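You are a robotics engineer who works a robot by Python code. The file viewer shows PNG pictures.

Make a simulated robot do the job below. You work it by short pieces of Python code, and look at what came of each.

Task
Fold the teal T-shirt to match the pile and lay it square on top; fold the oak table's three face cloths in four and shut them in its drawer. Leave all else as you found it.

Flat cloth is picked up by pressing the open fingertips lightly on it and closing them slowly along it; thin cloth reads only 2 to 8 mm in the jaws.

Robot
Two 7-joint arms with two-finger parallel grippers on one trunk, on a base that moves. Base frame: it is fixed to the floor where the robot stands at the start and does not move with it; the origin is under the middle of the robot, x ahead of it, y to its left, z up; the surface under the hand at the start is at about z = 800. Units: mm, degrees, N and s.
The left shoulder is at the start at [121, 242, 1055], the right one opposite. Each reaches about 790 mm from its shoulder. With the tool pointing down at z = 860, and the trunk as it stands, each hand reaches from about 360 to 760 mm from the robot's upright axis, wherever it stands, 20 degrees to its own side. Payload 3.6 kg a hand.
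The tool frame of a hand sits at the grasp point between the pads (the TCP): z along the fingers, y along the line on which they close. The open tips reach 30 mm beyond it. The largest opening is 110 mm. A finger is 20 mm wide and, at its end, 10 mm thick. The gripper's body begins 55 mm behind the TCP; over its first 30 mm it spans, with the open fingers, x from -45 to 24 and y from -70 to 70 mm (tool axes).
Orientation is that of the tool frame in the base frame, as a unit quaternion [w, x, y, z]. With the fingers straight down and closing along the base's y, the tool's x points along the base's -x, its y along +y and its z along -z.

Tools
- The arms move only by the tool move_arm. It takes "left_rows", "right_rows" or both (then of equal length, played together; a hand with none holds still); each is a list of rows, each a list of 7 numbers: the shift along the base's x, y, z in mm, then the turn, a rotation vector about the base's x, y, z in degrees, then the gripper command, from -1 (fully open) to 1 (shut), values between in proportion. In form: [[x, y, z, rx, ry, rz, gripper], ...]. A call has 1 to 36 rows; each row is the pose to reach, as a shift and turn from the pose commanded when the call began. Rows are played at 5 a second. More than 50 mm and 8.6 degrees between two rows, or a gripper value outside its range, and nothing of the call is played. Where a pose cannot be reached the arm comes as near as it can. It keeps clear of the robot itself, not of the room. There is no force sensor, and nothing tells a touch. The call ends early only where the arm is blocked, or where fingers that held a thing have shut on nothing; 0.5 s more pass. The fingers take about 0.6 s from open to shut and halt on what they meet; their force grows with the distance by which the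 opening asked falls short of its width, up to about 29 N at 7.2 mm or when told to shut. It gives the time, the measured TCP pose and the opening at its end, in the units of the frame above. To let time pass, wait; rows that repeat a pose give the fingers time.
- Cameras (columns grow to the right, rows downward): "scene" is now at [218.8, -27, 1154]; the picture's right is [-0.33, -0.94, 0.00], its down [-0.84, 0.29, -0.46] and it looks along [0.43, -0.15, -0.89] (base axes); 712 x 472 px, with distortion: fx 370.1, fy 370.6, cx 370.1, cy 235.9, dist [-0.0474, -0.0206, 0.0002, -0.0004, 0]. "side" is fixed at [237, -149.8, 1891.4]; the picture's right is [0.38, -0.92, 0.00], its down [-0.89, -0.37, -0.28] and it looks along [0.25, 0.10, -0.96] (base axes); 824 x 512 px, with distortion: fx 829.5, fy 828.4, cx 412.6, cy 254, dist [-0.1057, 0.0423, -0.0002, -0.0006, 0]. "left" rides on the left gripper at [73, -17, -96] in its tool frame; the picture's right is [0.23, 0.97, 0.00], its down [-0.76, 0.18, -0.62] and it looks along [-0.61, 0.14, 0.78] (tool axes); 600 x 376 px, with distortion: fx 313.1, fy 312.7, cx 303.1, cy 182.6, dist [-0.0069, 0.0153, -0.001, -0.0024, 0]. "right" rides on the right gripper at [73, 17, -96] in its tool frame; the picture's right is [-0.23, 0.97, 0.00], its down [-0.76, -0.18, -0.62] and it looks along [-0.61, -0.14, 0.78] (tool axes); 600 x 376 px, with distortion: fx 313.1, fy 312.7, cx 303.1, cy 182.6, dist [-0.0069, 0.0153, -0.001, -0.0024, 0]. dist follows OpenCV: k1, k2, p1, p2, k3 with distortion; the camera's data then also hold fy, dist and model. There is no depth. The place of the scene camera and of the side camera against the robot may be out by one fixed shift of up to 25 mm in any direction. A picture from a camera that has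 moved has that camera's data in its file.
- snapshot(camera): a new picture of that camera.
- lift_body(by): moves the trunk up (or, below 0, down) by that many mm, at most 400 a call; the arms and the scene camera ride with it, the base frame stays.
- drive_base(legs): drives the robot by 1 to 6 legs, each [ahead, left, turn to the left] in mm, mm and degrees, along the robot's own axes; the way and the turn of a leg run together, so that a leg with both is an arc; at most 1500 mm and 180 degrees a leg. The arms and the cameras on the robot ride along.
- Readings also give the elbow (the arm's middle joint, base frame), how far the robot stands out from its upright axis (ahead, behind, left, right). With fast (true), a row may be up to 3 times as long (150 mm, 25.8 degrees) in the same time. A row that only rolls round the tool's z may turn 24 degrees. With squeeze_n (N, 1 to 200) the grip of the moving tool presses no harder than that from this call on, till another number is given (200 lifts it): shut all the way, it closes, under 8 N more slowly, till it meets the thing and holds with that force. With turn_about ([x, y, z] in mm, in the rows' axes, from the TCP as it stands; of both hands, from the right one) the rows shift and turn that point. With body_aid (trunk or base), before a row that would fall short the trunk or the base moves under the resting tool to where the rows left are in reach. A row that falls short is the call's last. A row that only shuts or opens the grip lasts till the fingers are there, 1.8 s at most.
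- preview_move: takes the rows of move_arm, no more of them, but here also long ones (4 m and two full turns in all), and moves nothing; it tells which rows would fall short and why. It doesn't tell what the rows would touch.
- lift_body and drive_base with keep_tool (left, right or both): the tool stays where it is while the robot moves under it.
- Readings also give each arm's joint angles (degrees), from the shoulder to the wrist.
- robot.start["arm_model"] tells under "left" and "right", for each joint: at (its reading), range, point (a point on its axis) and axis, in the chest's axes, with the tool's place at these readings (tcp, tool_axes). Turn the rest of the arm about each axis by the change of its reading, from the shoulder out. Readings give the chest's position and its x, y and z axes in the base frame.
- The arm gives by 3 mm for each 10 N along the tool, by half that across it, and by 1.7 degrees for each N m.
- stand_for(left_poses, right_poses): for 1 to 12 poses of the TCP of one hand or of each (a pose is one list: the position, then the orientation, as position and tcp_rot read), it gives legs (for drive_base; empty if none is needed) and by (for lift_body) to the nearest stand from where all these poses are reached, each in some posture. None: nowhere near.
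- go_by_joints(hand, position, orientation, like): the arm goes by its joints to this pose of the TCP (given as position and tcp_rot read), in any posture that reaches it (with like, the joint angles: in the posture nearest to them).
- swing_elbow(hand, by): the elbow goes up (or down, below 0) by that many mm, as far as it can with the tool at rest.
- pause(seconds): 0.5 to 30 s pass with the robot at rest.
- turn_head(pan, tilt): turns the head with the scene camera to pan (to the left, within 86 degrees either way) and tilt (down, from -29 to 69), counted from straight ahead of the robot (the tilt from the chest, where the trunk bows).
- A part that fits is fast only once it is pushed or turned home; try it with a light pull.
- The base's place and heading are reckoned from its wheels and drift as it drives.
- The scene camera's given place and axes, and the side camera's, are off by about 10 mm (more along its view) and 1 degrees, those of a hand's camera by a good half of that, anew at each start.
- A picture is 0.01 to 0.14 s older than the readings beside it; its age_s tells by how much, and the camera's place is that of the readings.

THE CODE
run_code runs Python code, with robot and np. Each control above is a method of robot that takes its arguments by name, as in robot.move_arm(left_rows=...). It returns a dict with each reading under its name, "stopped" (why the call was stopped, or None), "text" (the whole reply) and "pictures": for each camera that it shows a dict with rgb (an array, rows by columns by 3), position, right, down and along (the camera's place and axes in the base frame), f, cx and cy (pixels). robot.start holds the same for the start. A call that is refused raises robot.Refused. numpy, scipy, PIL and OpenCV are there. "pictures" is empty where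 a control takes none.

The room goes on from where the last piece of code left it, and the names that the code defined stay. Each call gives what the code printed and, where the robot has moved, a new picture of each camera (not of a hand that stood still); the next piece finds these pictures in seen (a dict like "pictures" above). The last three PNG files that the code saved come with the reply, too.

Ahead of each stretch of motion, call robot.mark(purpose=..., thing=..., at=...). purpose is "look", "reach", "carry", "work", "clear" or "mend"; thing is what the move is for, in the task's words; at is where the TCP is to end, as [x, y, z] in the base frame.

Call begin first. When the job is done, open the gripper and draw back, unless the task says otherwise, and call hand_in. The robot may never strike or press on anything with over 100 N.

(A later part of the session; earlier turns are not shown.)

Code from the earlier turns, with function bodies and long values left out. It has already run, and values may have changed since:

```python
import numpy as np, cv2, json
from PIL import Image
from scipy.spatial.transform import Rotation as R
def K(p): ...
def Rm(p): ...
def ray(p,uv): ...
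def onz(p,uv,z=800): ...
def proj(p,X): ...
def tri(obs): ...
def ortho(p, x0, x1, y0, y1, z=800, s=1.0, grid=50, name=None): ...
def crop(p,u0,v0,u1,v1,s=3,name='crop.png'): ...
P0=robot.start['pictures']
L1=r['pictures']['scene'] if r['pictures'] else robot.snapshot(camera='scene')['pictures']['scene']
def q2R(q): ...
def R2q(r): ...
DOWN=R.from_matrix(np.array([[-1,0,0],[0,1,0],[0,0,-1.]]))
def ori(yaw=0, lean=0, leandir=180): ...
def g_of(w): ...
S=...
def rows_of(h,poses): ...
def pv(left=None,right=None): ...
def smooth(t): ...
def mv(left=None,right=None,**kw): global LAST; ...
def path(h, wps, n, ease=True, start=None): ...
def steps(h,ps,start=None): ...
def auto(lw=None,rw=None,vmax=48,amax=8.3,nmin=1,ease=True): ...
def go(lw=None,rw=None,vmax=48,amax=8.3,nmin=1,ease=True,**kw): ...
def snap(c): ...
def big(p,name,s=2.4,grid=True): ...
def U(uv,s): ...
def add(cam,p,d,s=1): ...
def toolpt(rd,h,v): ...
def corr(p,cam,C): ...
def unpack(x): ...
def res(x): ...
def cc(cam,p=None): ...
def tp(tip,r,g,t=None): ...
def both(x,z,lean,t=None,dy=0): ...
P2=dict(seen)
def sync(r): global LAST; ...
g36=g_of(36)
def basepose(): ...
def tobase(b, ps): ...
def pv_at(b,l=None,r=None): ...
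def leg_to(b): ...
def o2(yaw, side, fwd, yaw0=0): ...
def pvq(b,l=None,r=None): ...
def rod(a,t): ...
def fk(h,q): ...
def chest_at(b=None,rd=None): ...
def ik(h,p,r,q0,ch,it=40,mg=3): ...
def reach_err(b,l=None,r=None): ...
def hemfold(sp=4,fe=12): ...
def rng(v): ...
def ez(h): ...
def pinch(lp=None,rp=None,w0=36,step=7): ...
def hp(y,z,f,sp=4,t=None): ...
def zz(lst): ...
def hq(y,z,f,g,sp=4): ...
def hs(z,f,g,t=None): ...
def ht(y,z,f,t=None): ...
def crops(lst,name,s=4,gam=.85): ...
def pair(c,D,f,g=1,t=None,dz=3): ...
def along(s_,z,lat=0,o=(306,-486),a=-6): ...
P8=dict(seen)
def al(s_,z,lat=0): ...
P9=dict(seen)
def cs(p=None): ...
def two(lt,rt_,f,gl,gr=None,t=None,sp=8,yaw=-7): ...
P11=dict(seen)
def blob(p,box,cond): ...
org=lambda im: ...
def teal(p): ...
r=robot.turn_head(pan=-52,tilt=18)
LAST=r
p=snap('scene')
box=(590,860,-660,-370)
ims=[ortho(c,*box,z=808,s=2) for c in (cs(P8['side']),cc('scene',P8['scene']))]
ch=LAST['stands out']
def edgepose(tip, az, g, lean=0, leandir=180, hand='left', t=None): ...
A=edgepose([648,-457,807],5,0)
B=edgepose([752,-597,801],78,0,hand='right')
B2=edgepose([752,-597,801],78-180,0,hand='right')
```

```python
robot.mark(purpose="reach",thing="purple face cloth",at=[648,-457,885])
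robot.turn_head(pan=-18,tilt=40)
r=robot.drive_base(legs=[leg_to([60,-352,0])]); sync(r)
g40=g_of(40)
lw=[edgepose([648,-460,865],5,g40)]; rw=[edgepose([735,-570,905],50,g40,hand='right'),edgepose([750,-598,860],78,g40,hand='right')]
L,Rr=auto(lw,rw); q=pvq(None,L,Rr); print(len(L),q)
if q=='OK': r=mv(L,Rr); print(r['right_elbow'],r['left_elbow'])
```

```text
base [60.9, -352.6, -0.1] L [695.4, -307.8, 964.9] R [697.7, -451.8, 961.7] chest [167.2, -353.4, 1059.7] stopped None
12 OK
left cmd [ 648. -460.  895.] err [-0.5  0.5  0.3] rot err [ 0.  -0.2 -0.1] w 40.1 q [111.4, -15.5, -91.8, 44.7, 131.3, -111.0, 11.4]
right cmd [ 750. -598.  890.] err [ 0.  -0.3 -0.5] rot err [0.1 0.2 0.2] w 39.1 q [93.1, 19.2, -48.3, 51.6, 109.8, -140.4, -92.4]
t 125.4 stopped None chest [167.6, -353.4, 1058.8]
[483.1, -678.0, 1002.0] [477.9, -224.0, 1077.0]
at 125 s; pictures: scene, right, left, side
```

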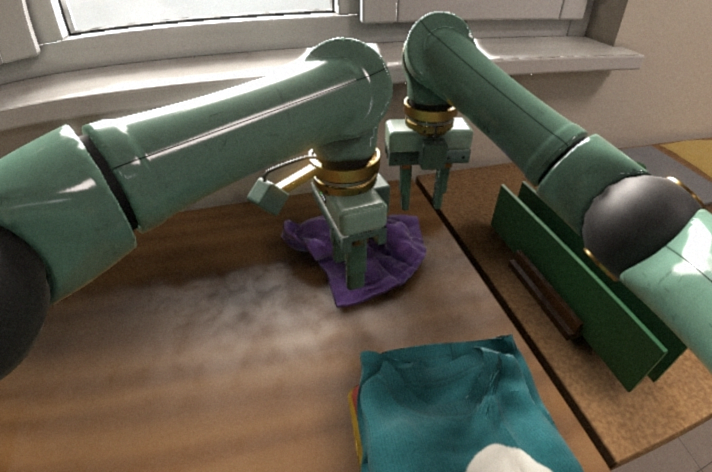

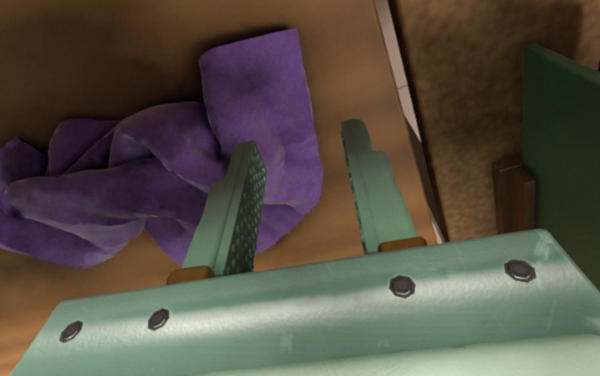

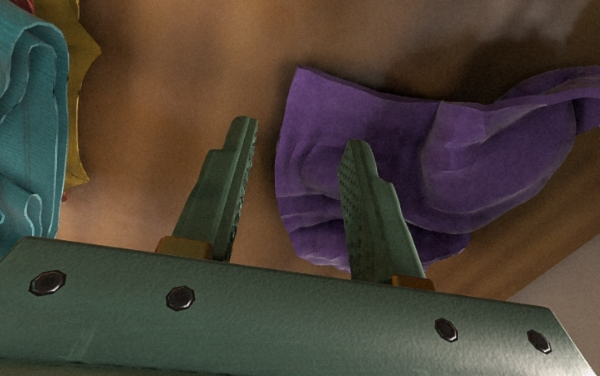

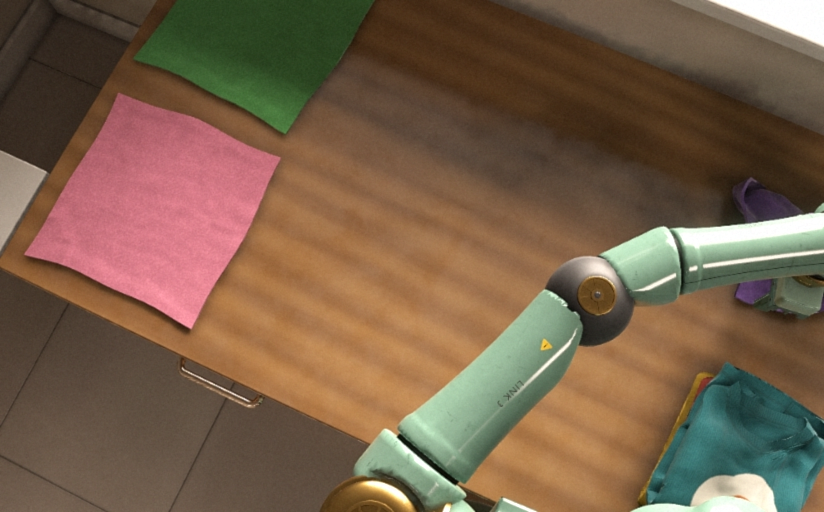

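```python
P12=dict(seen); l,rt,sc=cc('left'),cc('right'),cc('scene'); sc0=cc('scene',P11['scene'])
print('board',tri([(sc,(503,185)),(sc0,(503,117)),(rt,(527,43))]),tri([(sc,(663,352)),(sc0,(590,252))]))
print('A',tri([(l,(298,66)),(sc,(337,306))]),'B',tri([(rt,(297,28)),(sc,(418,215))]))
Image.fromarray((255*(np.hstack([ortho(c,590,860,-660,-370,z=z,s=2.3) for c,z in ((l,815),(rt,812))])/255.)**.6).astype(np.uint8)).save('a.png')
q,e,pn=ik('right',[750,-598,832],S['right']['r'],LAST['right_joint angles'],chest_at()); print(pn.round(0))
```

```text
board (array([ 747.37 , -723.064,  873.454]), array([17.9, 14.5, 32. ])) (array([ 426.764, -724.755,  882.717]), array([1.1, 1.1]))
A (array([ 639.923, -441.696,  811.811]), array([1.7, 1.7])) B (array([ 788.235, -615.838,  815.185]), array([1.8, 1.8]))
[[ 186. -527. 1053.]
 [ 185. -595. 1053.]
 [ 269. -625. 1023.]
 [ 476. -676.  969.]
 [ 572. -664.  974.]
 [ 750. -598. 1022.]
 [ 750. -598.  967.]]
at 125 s; pictures: a.png
```

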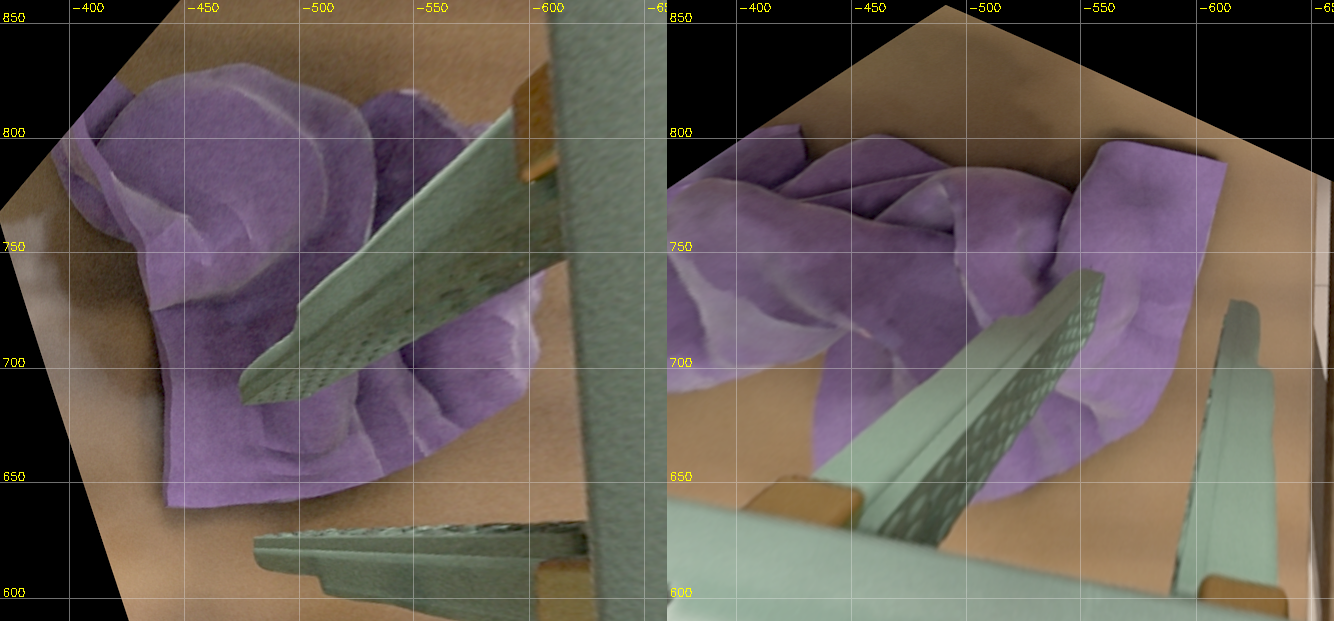

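```python
def pinch(lp=None,rp=None,w0=36,step=7,dl=None,dr=None):
    # close slowly; the hand creeps a little (dl, dr in all) so that the rows flow
    ws=list(np.arange(w0-step,9,-step))+[0,0]
    n=len(ws)
    def f(h,d):
        d=np.array(d if d is not None else [0,0,0.],float)
        return [(S[h]['p']+d*min(1,(i+1)/(n-1)),S[h]['r'],g_of(w)) for i,w in enumerate(ws)]
    return mv(f('left',dl) if lp else None,f('right',dr) if rp else None)
robot.mark(purpose="reach",thing="purple face cloth (two corners)",at=[654,-458,836])
lw=[edgepose([654,-458,825],2,g36,t=.6),edgepose([654,-458,806],2,g36,t=1)]
rw=[edgepose([775,-596,822],78,g36,hand='right',t=.6),edgepose([775,-596,800],78,g36,hand='right',t=1)]
L,Rr=auto(lw,rw,nmin=5); q=pvq(None,L,Rr); print(q)
if q=='OK':
    r=mv(L,Rr); print(ez('left'),ez('right'),r['right_elbow'])
    if 1.2<ez('left')<6 and 1.2<ez('right')<6: r=pinch(1,1,36,dl=[8,0,0],dr=[1.7,8,0])
```

```text
OK
left cmd [ 654. -458.  836.] err [-1.1  0.1  1.5] rot err [ 0.  -0.3  0.3] w 37.1 q [104.6, -16.2, -92.9, 42.3, 123.2, -105.1, 4.1]
right cmd [ 775. -596.  830.] err [-0.6  0.4  3.7] rot err [ 0.6 -0.2  0.1] w 36.4 q [92.4, 12.7, -47.7, 35.0, 92.5, -122.4, -112.2]
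t 127.1 stopped None chest [166.4, -353.2, 1059.0]
1.5 3.699999999999932 [490.0, -643.1, 997.0]
left cmd [ 662. -458.  836.] err [-1.7  0.   2.2] rot err [ 0.2 -0.3  0.3] w 5.4 q [104.3, -18.3, -92.2, 37.0, 123.2, -105.8, 1.2]
right cmd [ 776.7 -588.   830. ] err [-0.2 -0.3  3.4] rot err [ 0.1 -0.   0.2] w 4.1 q [93.3, 10.8, -48.0, 32.3, 91.4, -121.4, -113.2]
t 128.5 stopped None chest [166.2, -353.3, 1058.9]
at 129 s; pictures: scene, right, left, side
```

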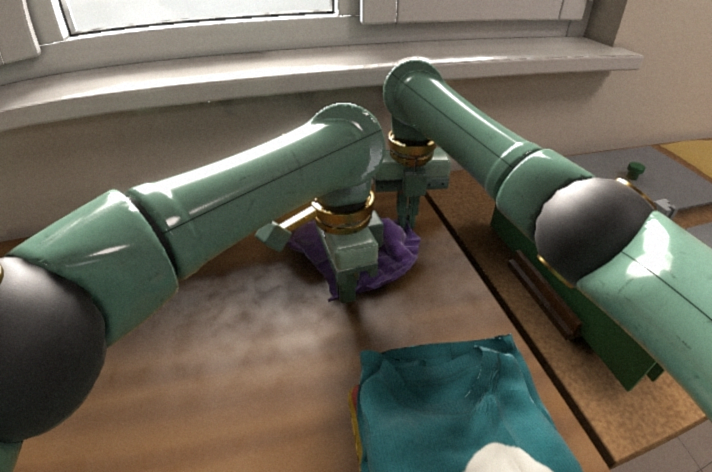

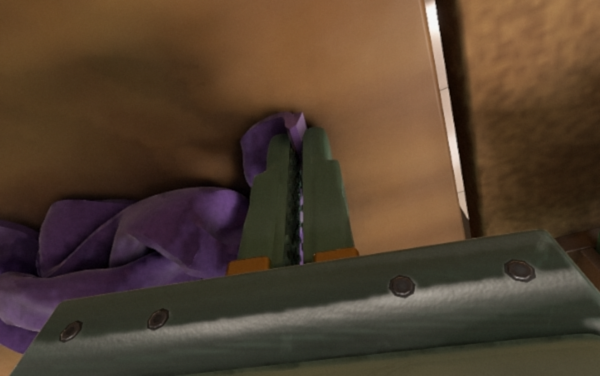

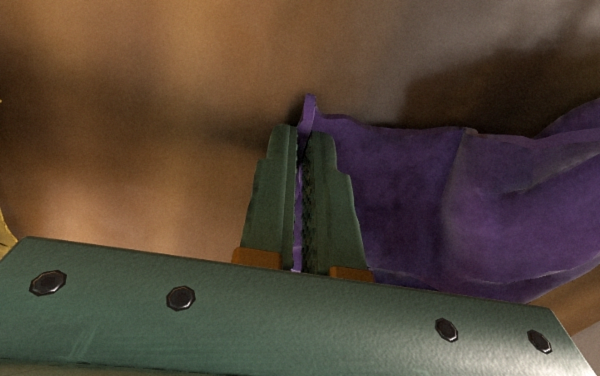

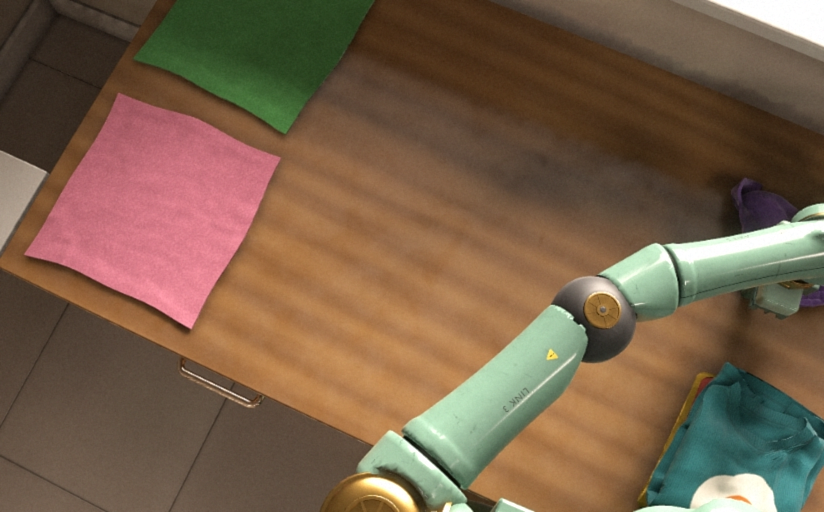

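```python
def edge2(c,half,lean,g=1,az=0,t=None,dz=3):
    # both hands on one edge that runs along y (turned by az); lean>0: bodies toward the robot
    a=np.radians(az); v=np.array([-np.sin(a),np.cos(a),0]); c=np.array(c,float)
    return (edgepose(c+v*half+[0,0,dz],az,g,lean,180+az,'left',t),edgepose(c-v*half-[0,0,dz],az,g,lean,180+az,'right',t))
lw=[edgepose([662,-450,880],8,1,4,t=.2),edgepose([655,-390,1000],10,1,18,t=.55),edge2([640,-380,1120],112,35,t=1)[0]]
rw=[edgepose([765,-590,875],66,1,4,hand='right',t=.2),edgepose([715,-580,995],35,1,18,hand='right',t=.55),edge2([640,-380,1120],112,35,t=1)[1]]
L,Rr=auto(lw,rw,vmax=36); q=pvq(None,L,Rr); print(len(L),q)
tips=lambda w:w[0]+w[1].apply([0,0,30])
print([round(np.linalg.norm(tips(a)-tips(b))) for a,b in zip(L,Rr)])
if q=='OK':
    robot.mark(purpose="carry",thing="purple face cloth (shake out, to the table's middle)",at=list(L[-1][0]))
    r=mv(L,Rr)
```

```text
15 OK
[173, 173, 174, 174, 176, 181, 189, 198, 206, 212, 216, 219, 221, 223, 224]
left cmd [ 622.8 -268.  1147.6] err [-0.3 -0.4  0.2] rot err [ 0.1 -0.2 -0.1] w 2.7 q [140.1, 25.5, -85.3, 97.6, 127.8, -115.8, 20.6]
right cmd [ 622.8 -492.  1141.6] err [ 0.1  0.3 -0.4] rot err [0.1 0.3 0.3] w 3.7 q [127.9, 32.3, -70.3, 102.4, 129.2, -131.1, 24.5]
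t 132.5 stopped None chest [167.1, -353.4, 1059.8]
at 133 s; pictures: scene, right, left, side
```

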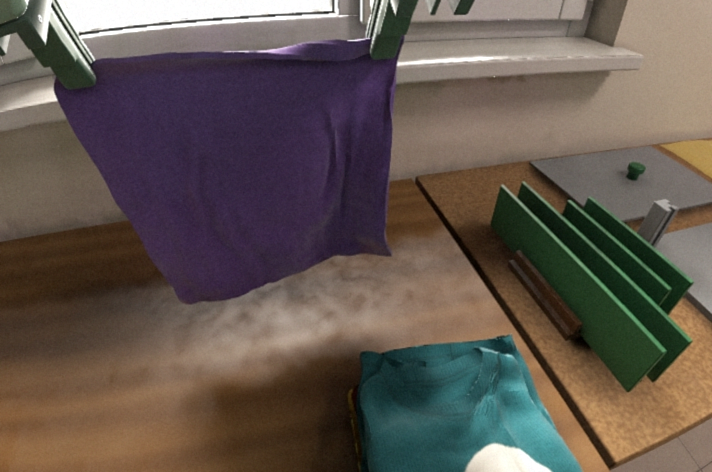

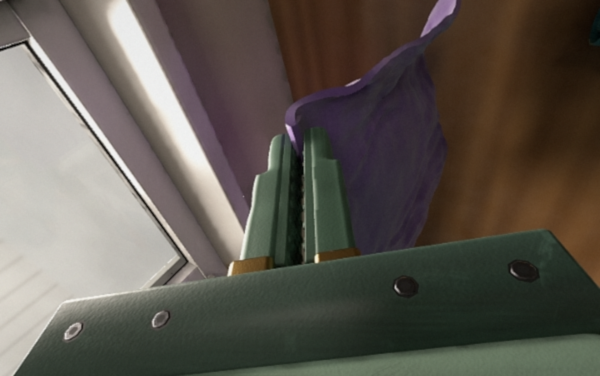

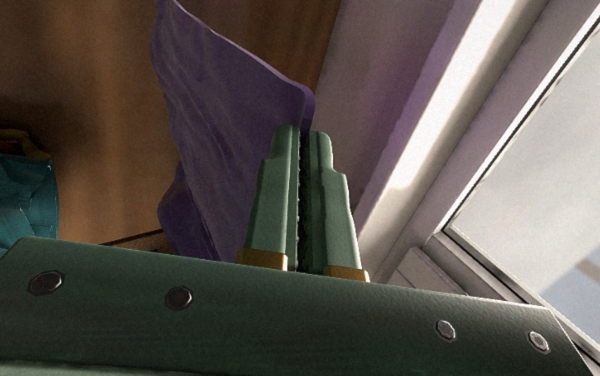

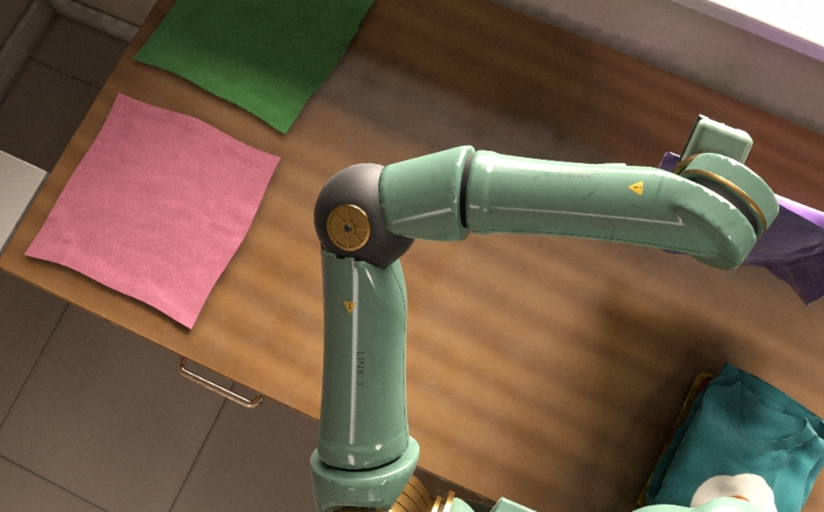

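```python
l,rt,sc,sd=cc('left'),cc('right'),cc('scene'),cs()
print('BR',tri([(sc,(391,256)),(sd,(810,303))]),tri([(sc,(391,256)),(rt,(458,3))]),'BL',tri([(sc,(183,302)),(l,(152,35))]))
print('TL',tri([(sc,(55,84)),(l,(312,93))]),'TR',tri([(sc,(402,42)),(rt,(287,110))]))
bq=[-90,-110,-2]
lay=zz([edge2([330,-125,1075],112,15,az=-2),edge2([345,-125,1045],112,8,az=-2),edge2([440,-128,965],112,0,az=-2),edge2([530,-131,875],112,-5,az=-2),edge2([580,-133,822],112,-5,az=-2),edge2([460,-129,915],112,12,az=-2),edge2([355,-126,825],112,25,az=-2)])
q=pvq(bq,*lay); print(q)
if q=='OK':
    robot.mark(purpose="carry",thing="purple face cloth (to the table's middle)",at=[470,-20,1147])
    r=robot.drive_base(legs=[leg_to(bq)]); sync(r)
    r=robot.turn_head(pan=0,tilt=50); LAST=r; print(r['left_width'],r['right_width'])
```

```text
BR (array([ 626.346, -511.174,  896.158]), array([4.3, 4.3])) (array([ 622.65 , -499.83 ,  904.313]), array([5.9, 5.9])) BL (array([ 625.792, -285.344,  905.334]), array([12.3, 12.3]))
TL (array([ 644.991, -247.231, 1116.665]), array([1., 1.])) TR (array([ 639.485, -512.704, 1122.162]), array([1.6, 1.6]))
OK
base [-85.4, -108.3, -2.2] L [474.7, -40.7, 1147.5] R [467.3, -263.5, 1141.2] chest [16.6, -110.2, 1059.9] stopped None
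2.7 3.7
at 139 s; pictures: scene, right, left, side
```

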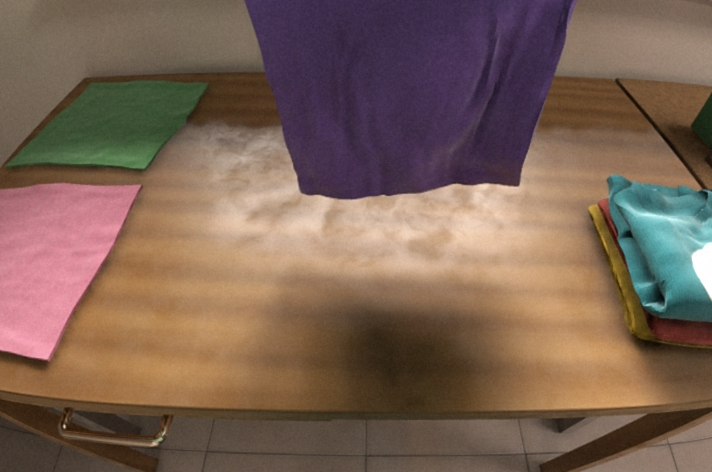

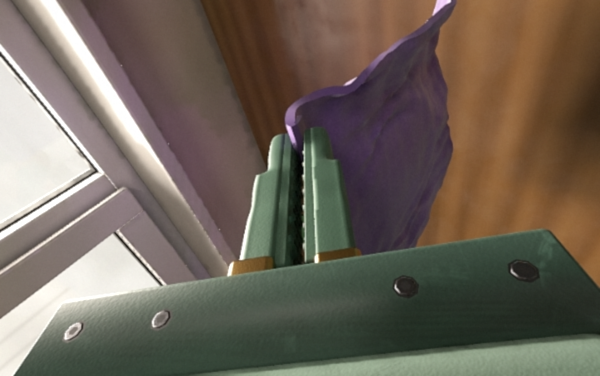

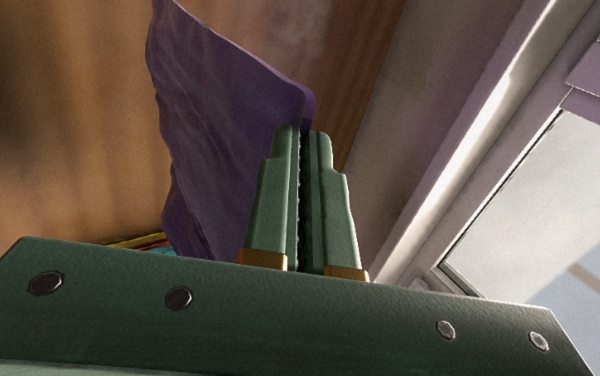

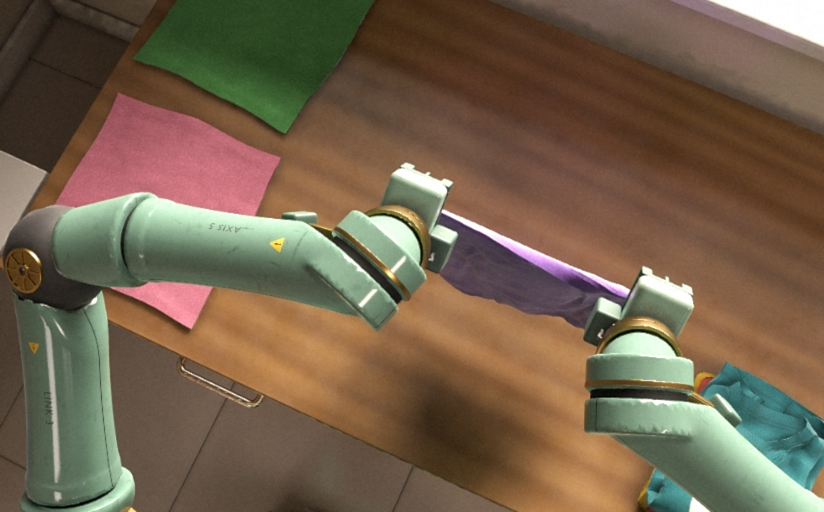

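```python
P13=dict(seen)
w=[edge2([400,-140,1095],112,25,az=-2),edge2([335,-130,1058],112,12,az=-2),edge2([362,-131,1022],112,8,az=-2),edge2([455,-134,950],112,2,az=-2),edge2([530,-137,880],112,-2,az=-2),edge2([565,-138,838],112,-3,az=-2)]
L,Rr=auto(*zz(w),vmax=30); q=pvq(None,L,Rr); print(len(L),q)
if q=='OK':
    robot.mark(purpose="work",thing="purple face cloth (lay flat)",at=list(L[-1][0]))
    r=mv(L,Rr)
    Image.fromarray(np.hstack([ortho(c,250,640,-320,50,z=808,s=1.8) for c in (cc('scene',snap('scene')),cc('side',snap('side')))])).save('a.png')
```

```text
22 OK
left cmd [570.5 -26.1 871. ] err [-0.6  0.2 -0.6] rot err [-0.2 -0.2 -0. ] w 2.7 q [108.1, 12.5, -91.8, 55.9, 130.5, -111.7, -10.1]
right cmd [ 562.7 -250.   865. ] err [-0.4  1.4  0.1] rot err [-0.1 -0.2  0.1] w 3.7 q [100.2, 14.0, -76.3, 57.4, 122.6, -122.9, -5.3]
t 146.3 stopped None chest [16.3, -109.3, 1059.5]
at 146 s; pictures: scene, right, left, side, a.png
```

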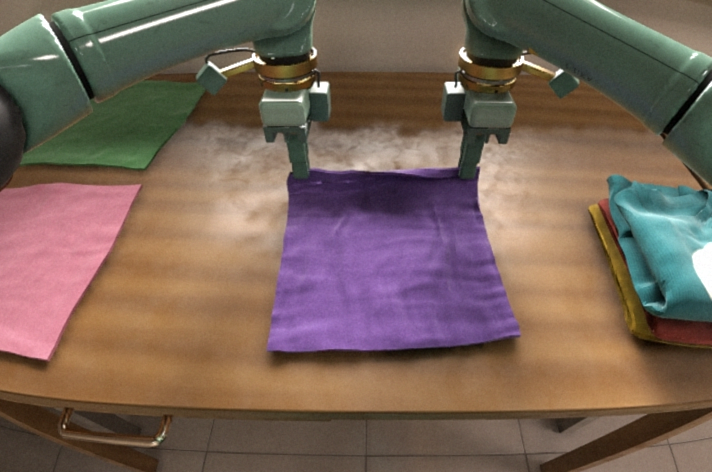

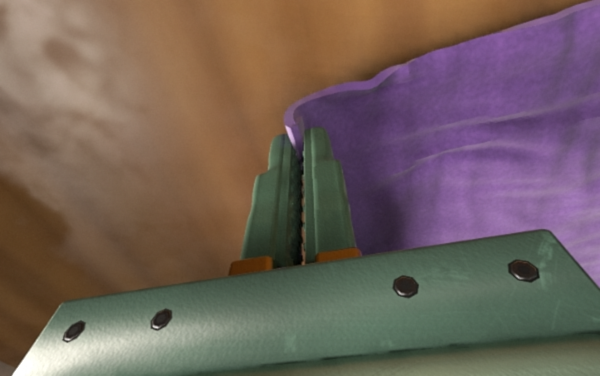

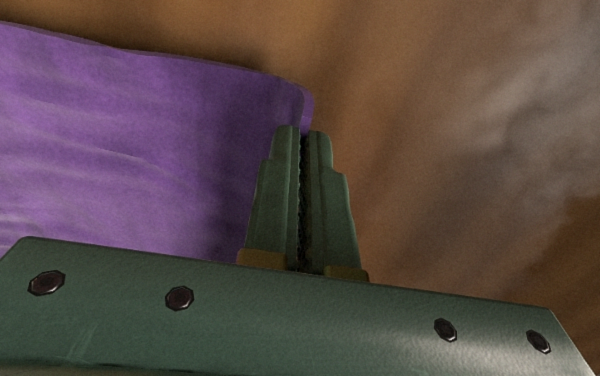

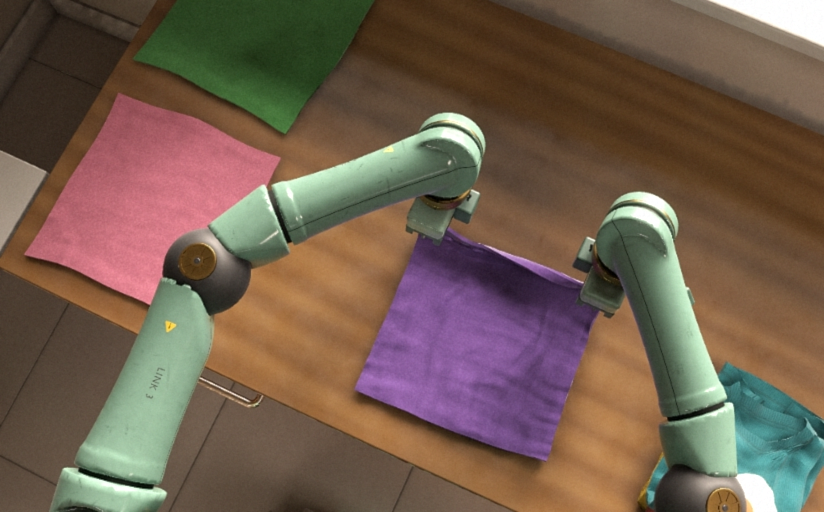

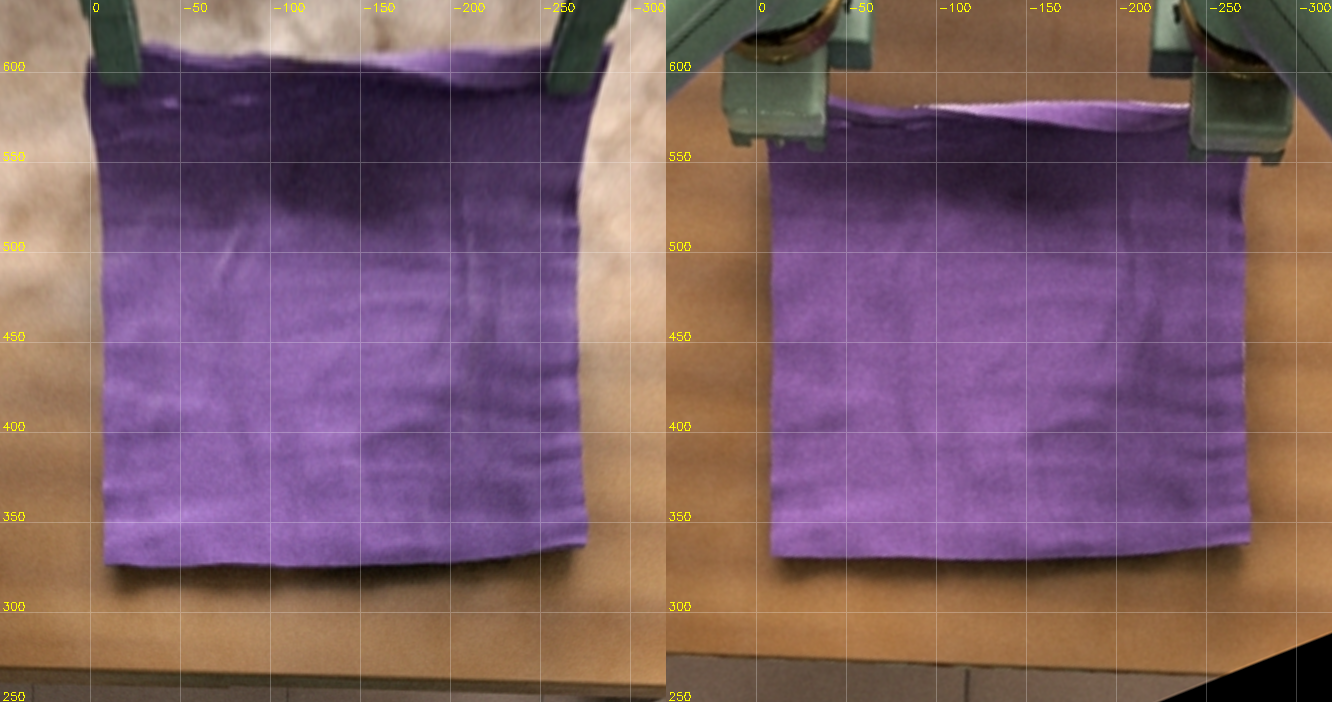

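```python
def lr(lt,rt_,lean,g=1,az=0,t=None,dz=3):
    return (edgepose(np.array(lt,float)+[0,0,dz],az,g,lean,180+az,'left',t),edgepose(np.array(rt_,float)-[0,0,dz],az,g,lean,180+az,'right',t))
w=[lr([530,-26,885],[530,-250,880],4,az=-1),lr([455,-26,905],[463,-250,897],12,az=1),lr([380,-27,875],[395,-251,868],21,az=3),lr([341,-27,822],[362,-251,822],26,az=4)]
L,Rr=auto(*zz(w),vmax=30); q=pvq(None,L,Rr); print(len(L),q)
if q=='OK':
    robot.mark(purpose="work",thing="purple face cloth (first fold)",at=list(L[-1][0]))
    r=mv(L,Rr)
    Image.fromarray(np.hstack([ortho(c,280,500,-320,50,z=812,s=1.8) for c in (cc('scene',snap('scene')),cc('side',snap('side')))])).save('a.png')
```

```text
13 OK
left cmd [327.9 -27.9 852. ] err [-1.   1.1  0.3] rot err [-0.2 -0.  -0.1] w 2.7 q [118.3, 25.2, -108.3, 140.0, 97.5, -105.2, 66.7]
right cmd [ 348.9 -251.9  846. ] err [-0.7  1.2  0.6] rot err [ 0.1 -0.   0.1] w 3.7 q [91.4, 41.5, -84.2, 140.2, 93.3, -118.1, 38.5]
t 153.6 stopped None chest [15.4, -109.3, 1061.2]
at 154 s; pictures: scene, right, left, side, a.png
```

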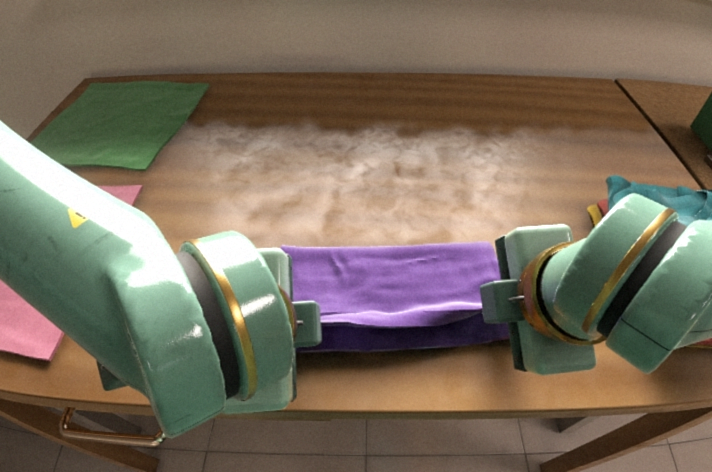

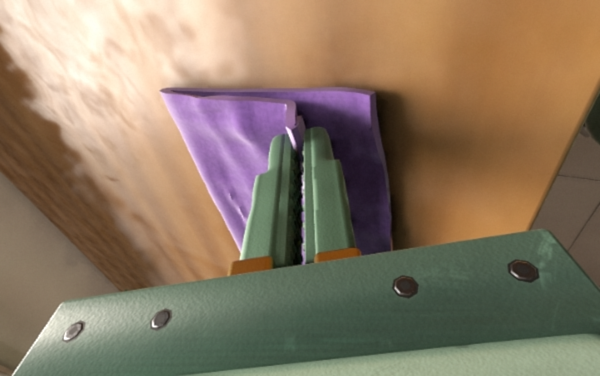

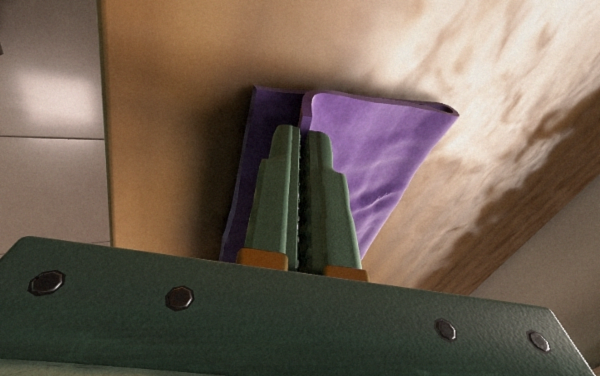

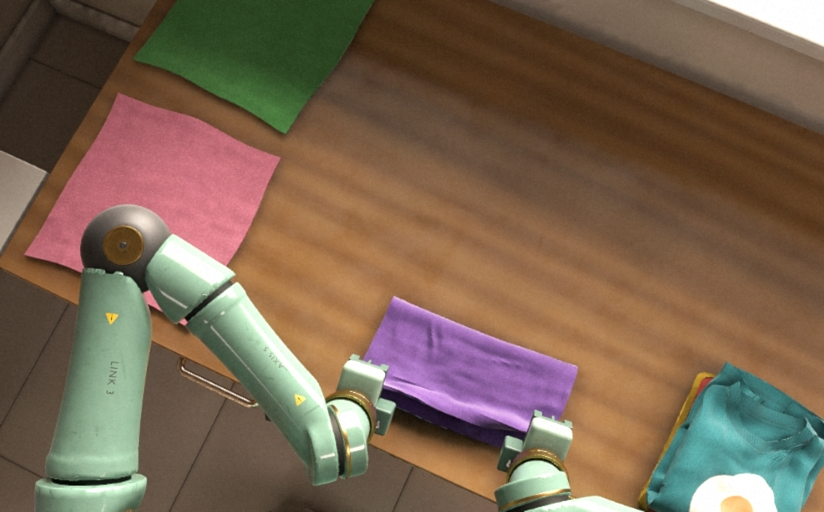

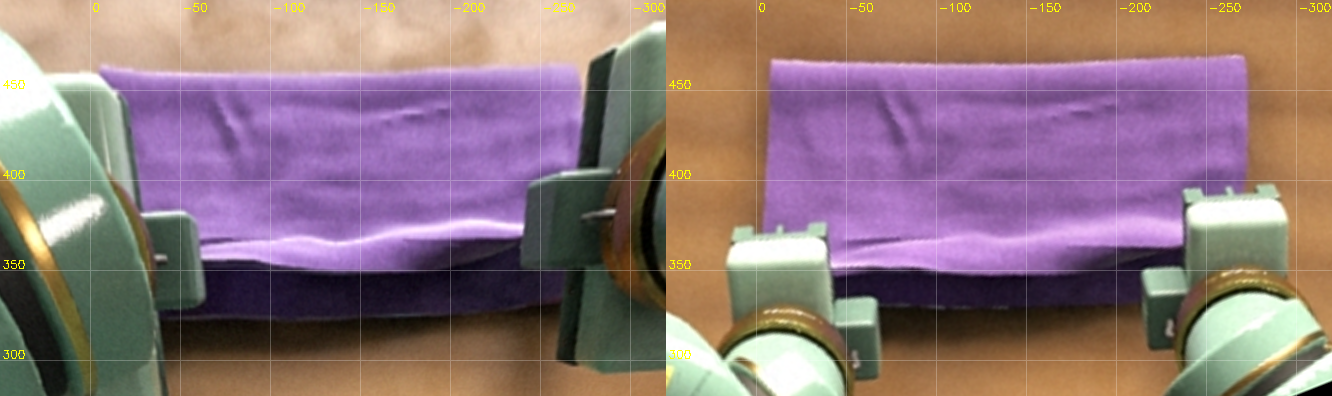

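```python
g22=g_of(22)
robot.mark(purpose="clear",thing="purple face cloth",at=[340,-252,860])
a,b=lr([339,-27,824],[360,-251,824],25,g22,az=4); r=mv([a],[b])
a,b=lr([328,-27,836],[343,-251,835],18,g22,az=4,t=.2)
lw=[a,edgepose([370,60,890],0,g36,8,t=.55),edgepose([470,190,900],-2,g36,0,t=1)]
rw=[b,tp([365,-256,868],ori(60,6),g36,.5),tp([397,-259,850],ori(0),g40,1)]
L,Rr=auto(lw,rw); q=pvq(None,L,Rr); print(len(L),q)
if q=='OK':
    robot.mark(purpose="reach",thing="purple face cloth (right end)",at=list(Rr[-1][0]))
    r=mv(L,Rr)
    Image.fromarray(np.hstack([ortho(c,280,500,-320,50,z=812,s=1.8) for c in (cc('scene',snap('scene')),cc('right',snap('right')))])).save('a.png')
```

```text
left cmd [326.4 -27.9 854.2] err [-0.9  0.7 -0.2] rot err [-0.1 -0.  -0. ] w 21.8 q [118.5, 25.5, -107.8, 139.9, 98.8, -104.7, 65.8]
right cmd [ 347.4 -251.9  848.2] err [-0.9  0.9  0.6] rot err [0.1 0.2 0.1] w 21.8 q [92.1, 41.5, -83.9, 140.0, 95.2, -117.9, 38.4]
t 154.5 stopped None chest [15.4, -109.2, 1061.2]
19 OK
left cmd [470. 190. 930.] err [-0.6  0.9  0.2] rot err [ 0.2 -0.   0.1] w 35.7 q [119.5, 56.9, -95.4, 99.0, 136.4, -115.8, -9.3]
right cmd [ 397. -259.  880.] err [-1.2  1.   0.5] rot err [0.2 0.  0. ] w 40.5 q [114.2, 37.0, -96.0, 112.8, 127.9, -104.2, 106.0]
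t 158.8 stopped None chest [16.4, -109.4, 1059.1]
at 159 s; pictures: scene, right, left, side, a.png
```

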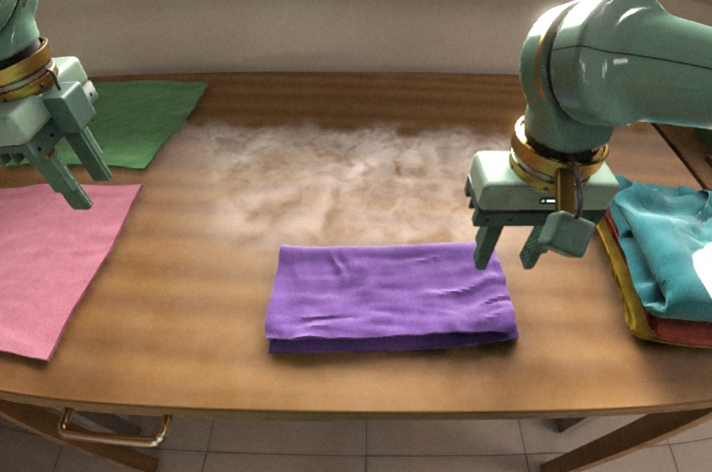

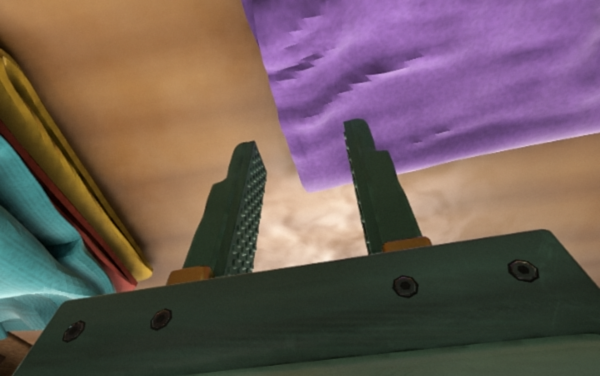

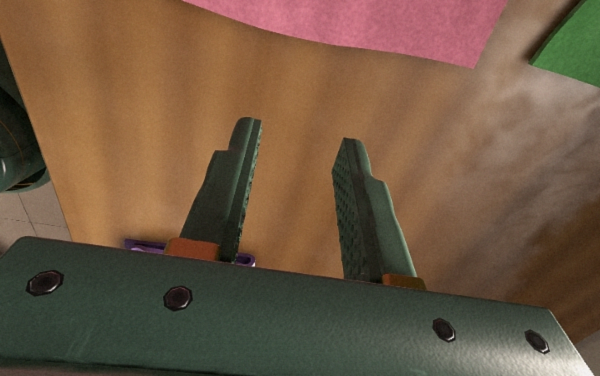

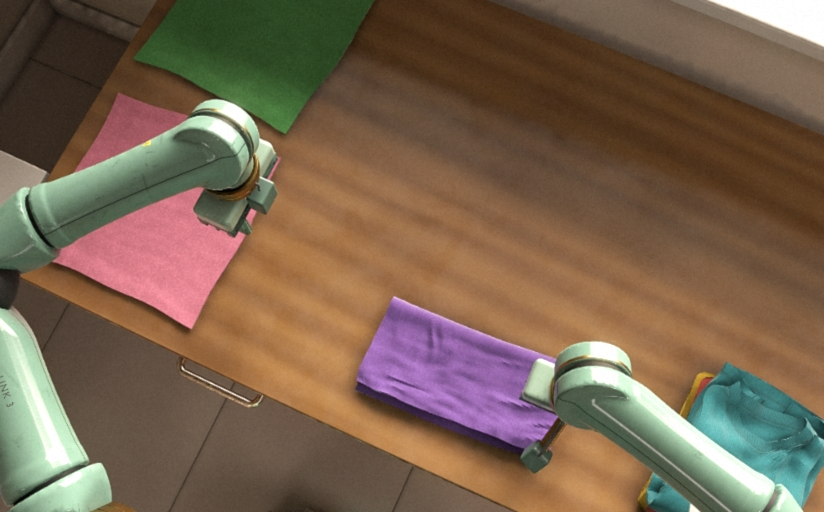

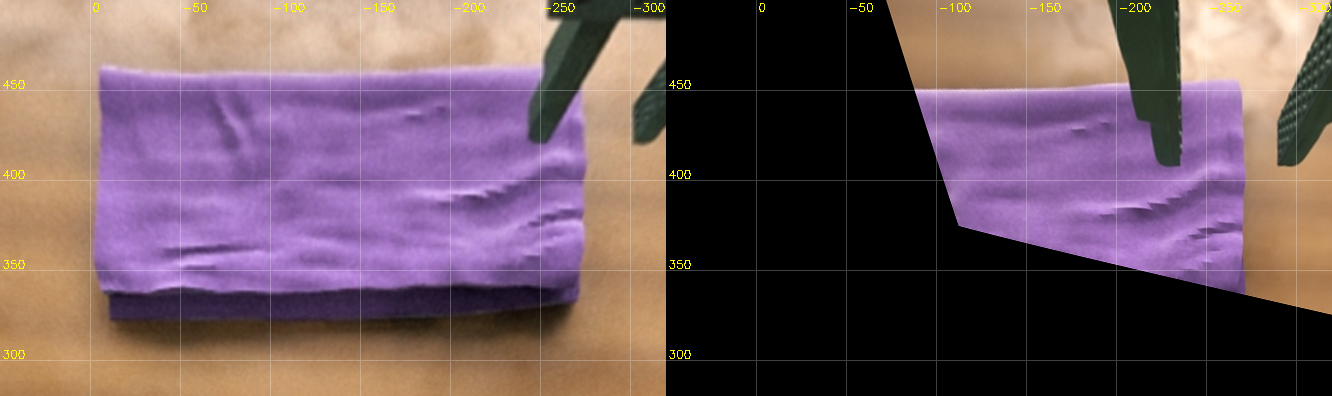

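```python
g38=g_of(38)
def oy(f,yaw=0): return R.from_euler('z',yaw,degrees=True)*R.from_euler('x',-f,degrees=True)*DOWN   # closing along y, body leaning toward +y by f
r=go(None,[tp([391,-256,820],oy(-4),g38,.55),tp([391,-256,800.8],oy(-4),g38,1)],nmin=4); print(ez('right'))
if 1.2<ez('right')<6:
    r=pinch(None,1,38,dr=[0,8,0])
    crops([(snap('right'),(180,30,430,250)),(snap('scene'),(300,180,550,400))],'a.png',3,.7)
```

```text
right cmd [ 391.  -258.1  830.7] err [-0.8  1.   3.3] rot err [ 0.2 -0.1 -0.1] w 37.4 q [106.1, 39.6, -95.3, 114.7, 118.1, -97.2, 102.7]
t 159.9 stopped None chest [15.7, -109.4, 1059.6]
3.2730784922051726
right cmd [ 391.  -250.1  830.7] err [-0.7  0.2  4. ] rot err [ 0.4 -0.5 -0.2] w 8.8 q [106.3, 38.5, -95.3, 114.5, 117.9, -97.0, 103.6]
t 161.4 stopped None chest [15.9, -109.6, 1059.4]
at 161 s; pictures: scene, right, side, a.png
```

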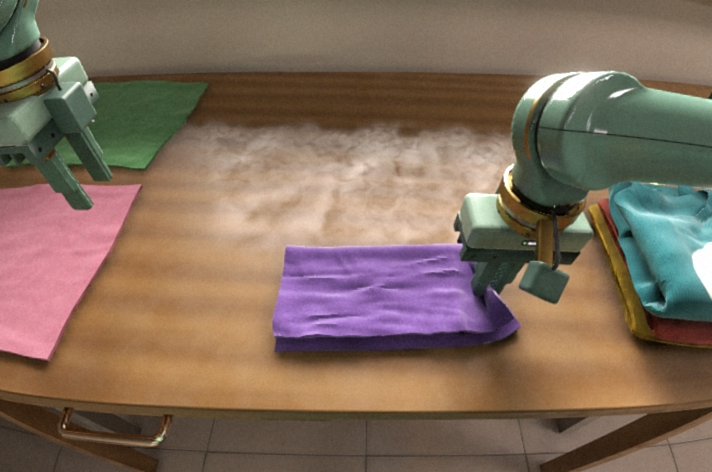

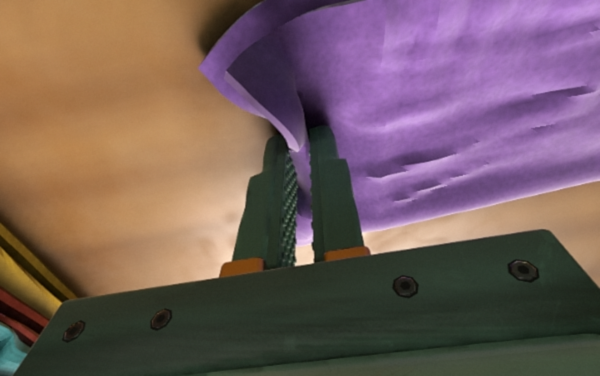

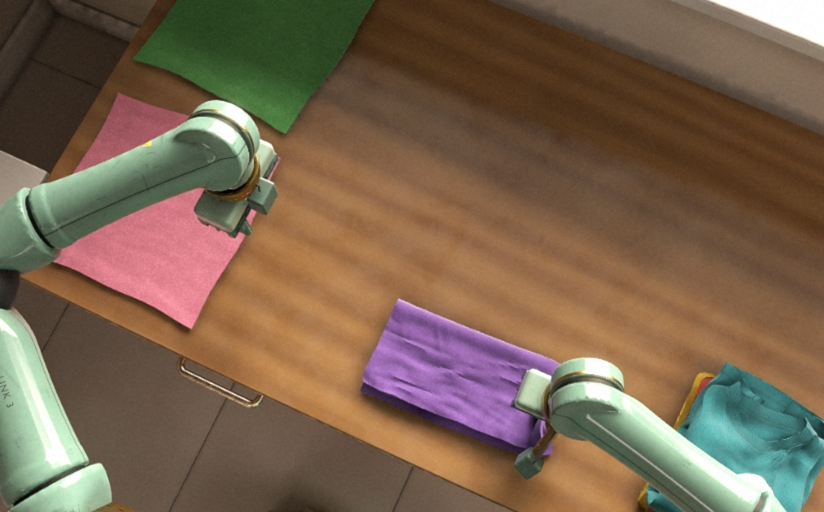

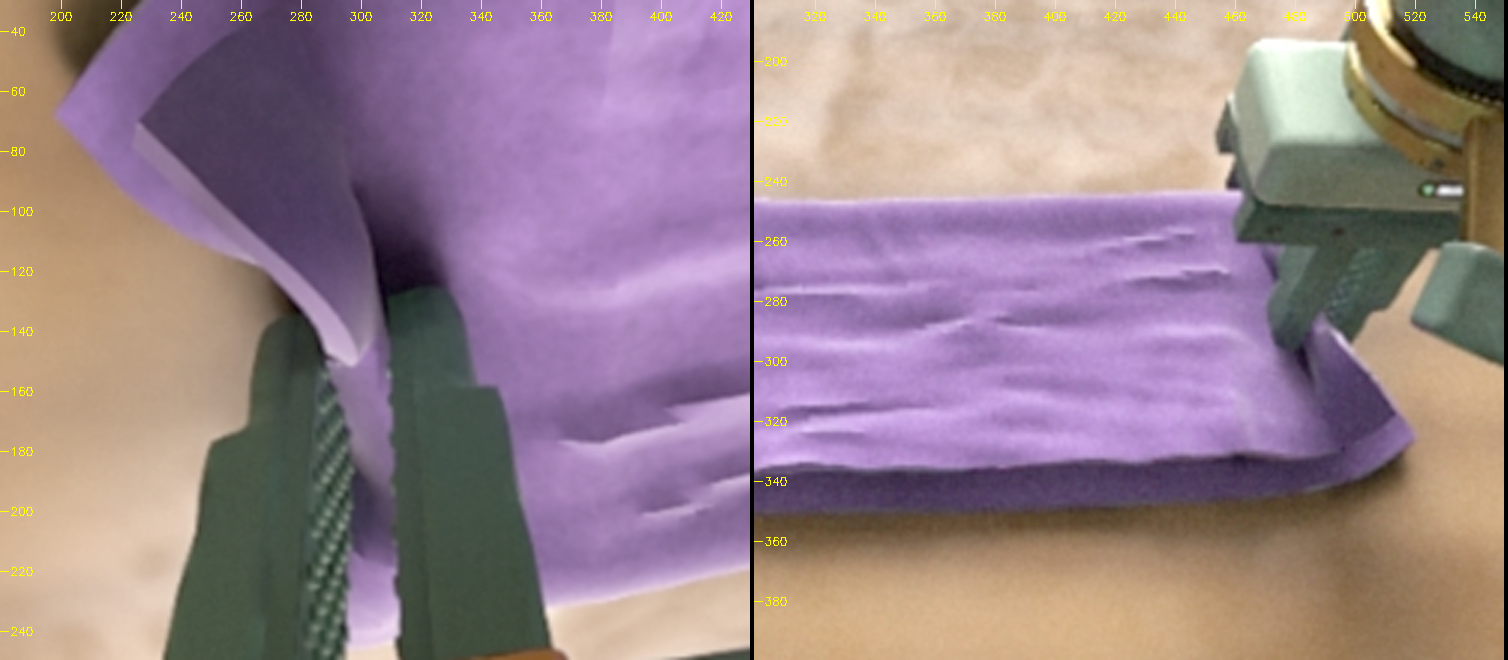

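```python
w=[tp([391,-238,840],oy(0),1),tp([391,-195,885],oy(6),1),tp([391,-135,900],oy(13),1),tp([391,-70,872],oy(22),1),tp([391,-38,822],oy(28),1)]
_,Rr=auto(None,w,vmax=28); q=pvq(None,None,Rr); print(len(Rr),q)
if q=='OK':
    robot.mark(purpose="work",thing="purple face cloth (second fold)",at=list(Rr[-1][0]))
    r=mv(None,Rr)
    Image.fromarray(np.hstack([ortho(c,280,500,-200,50,z=812,s=2.2) for c in (cc('scene',snap('scene')),cc('right',snap('right')))])).save('a.png')
```

```text
15 OK
right cmd [391.  -23.9 848.5] err [-1.4  0.7  0.7] rot err [0.1 0.1 0.1] w 7.1 q [101.8, -23.4, -92.1, 57.3, 145.3, -153.1, 142.0]
t 165.0 stopped None chest [15.5, -109.1, 1060.5]
at 165 s; pictures: scene, right, side, a.png
```

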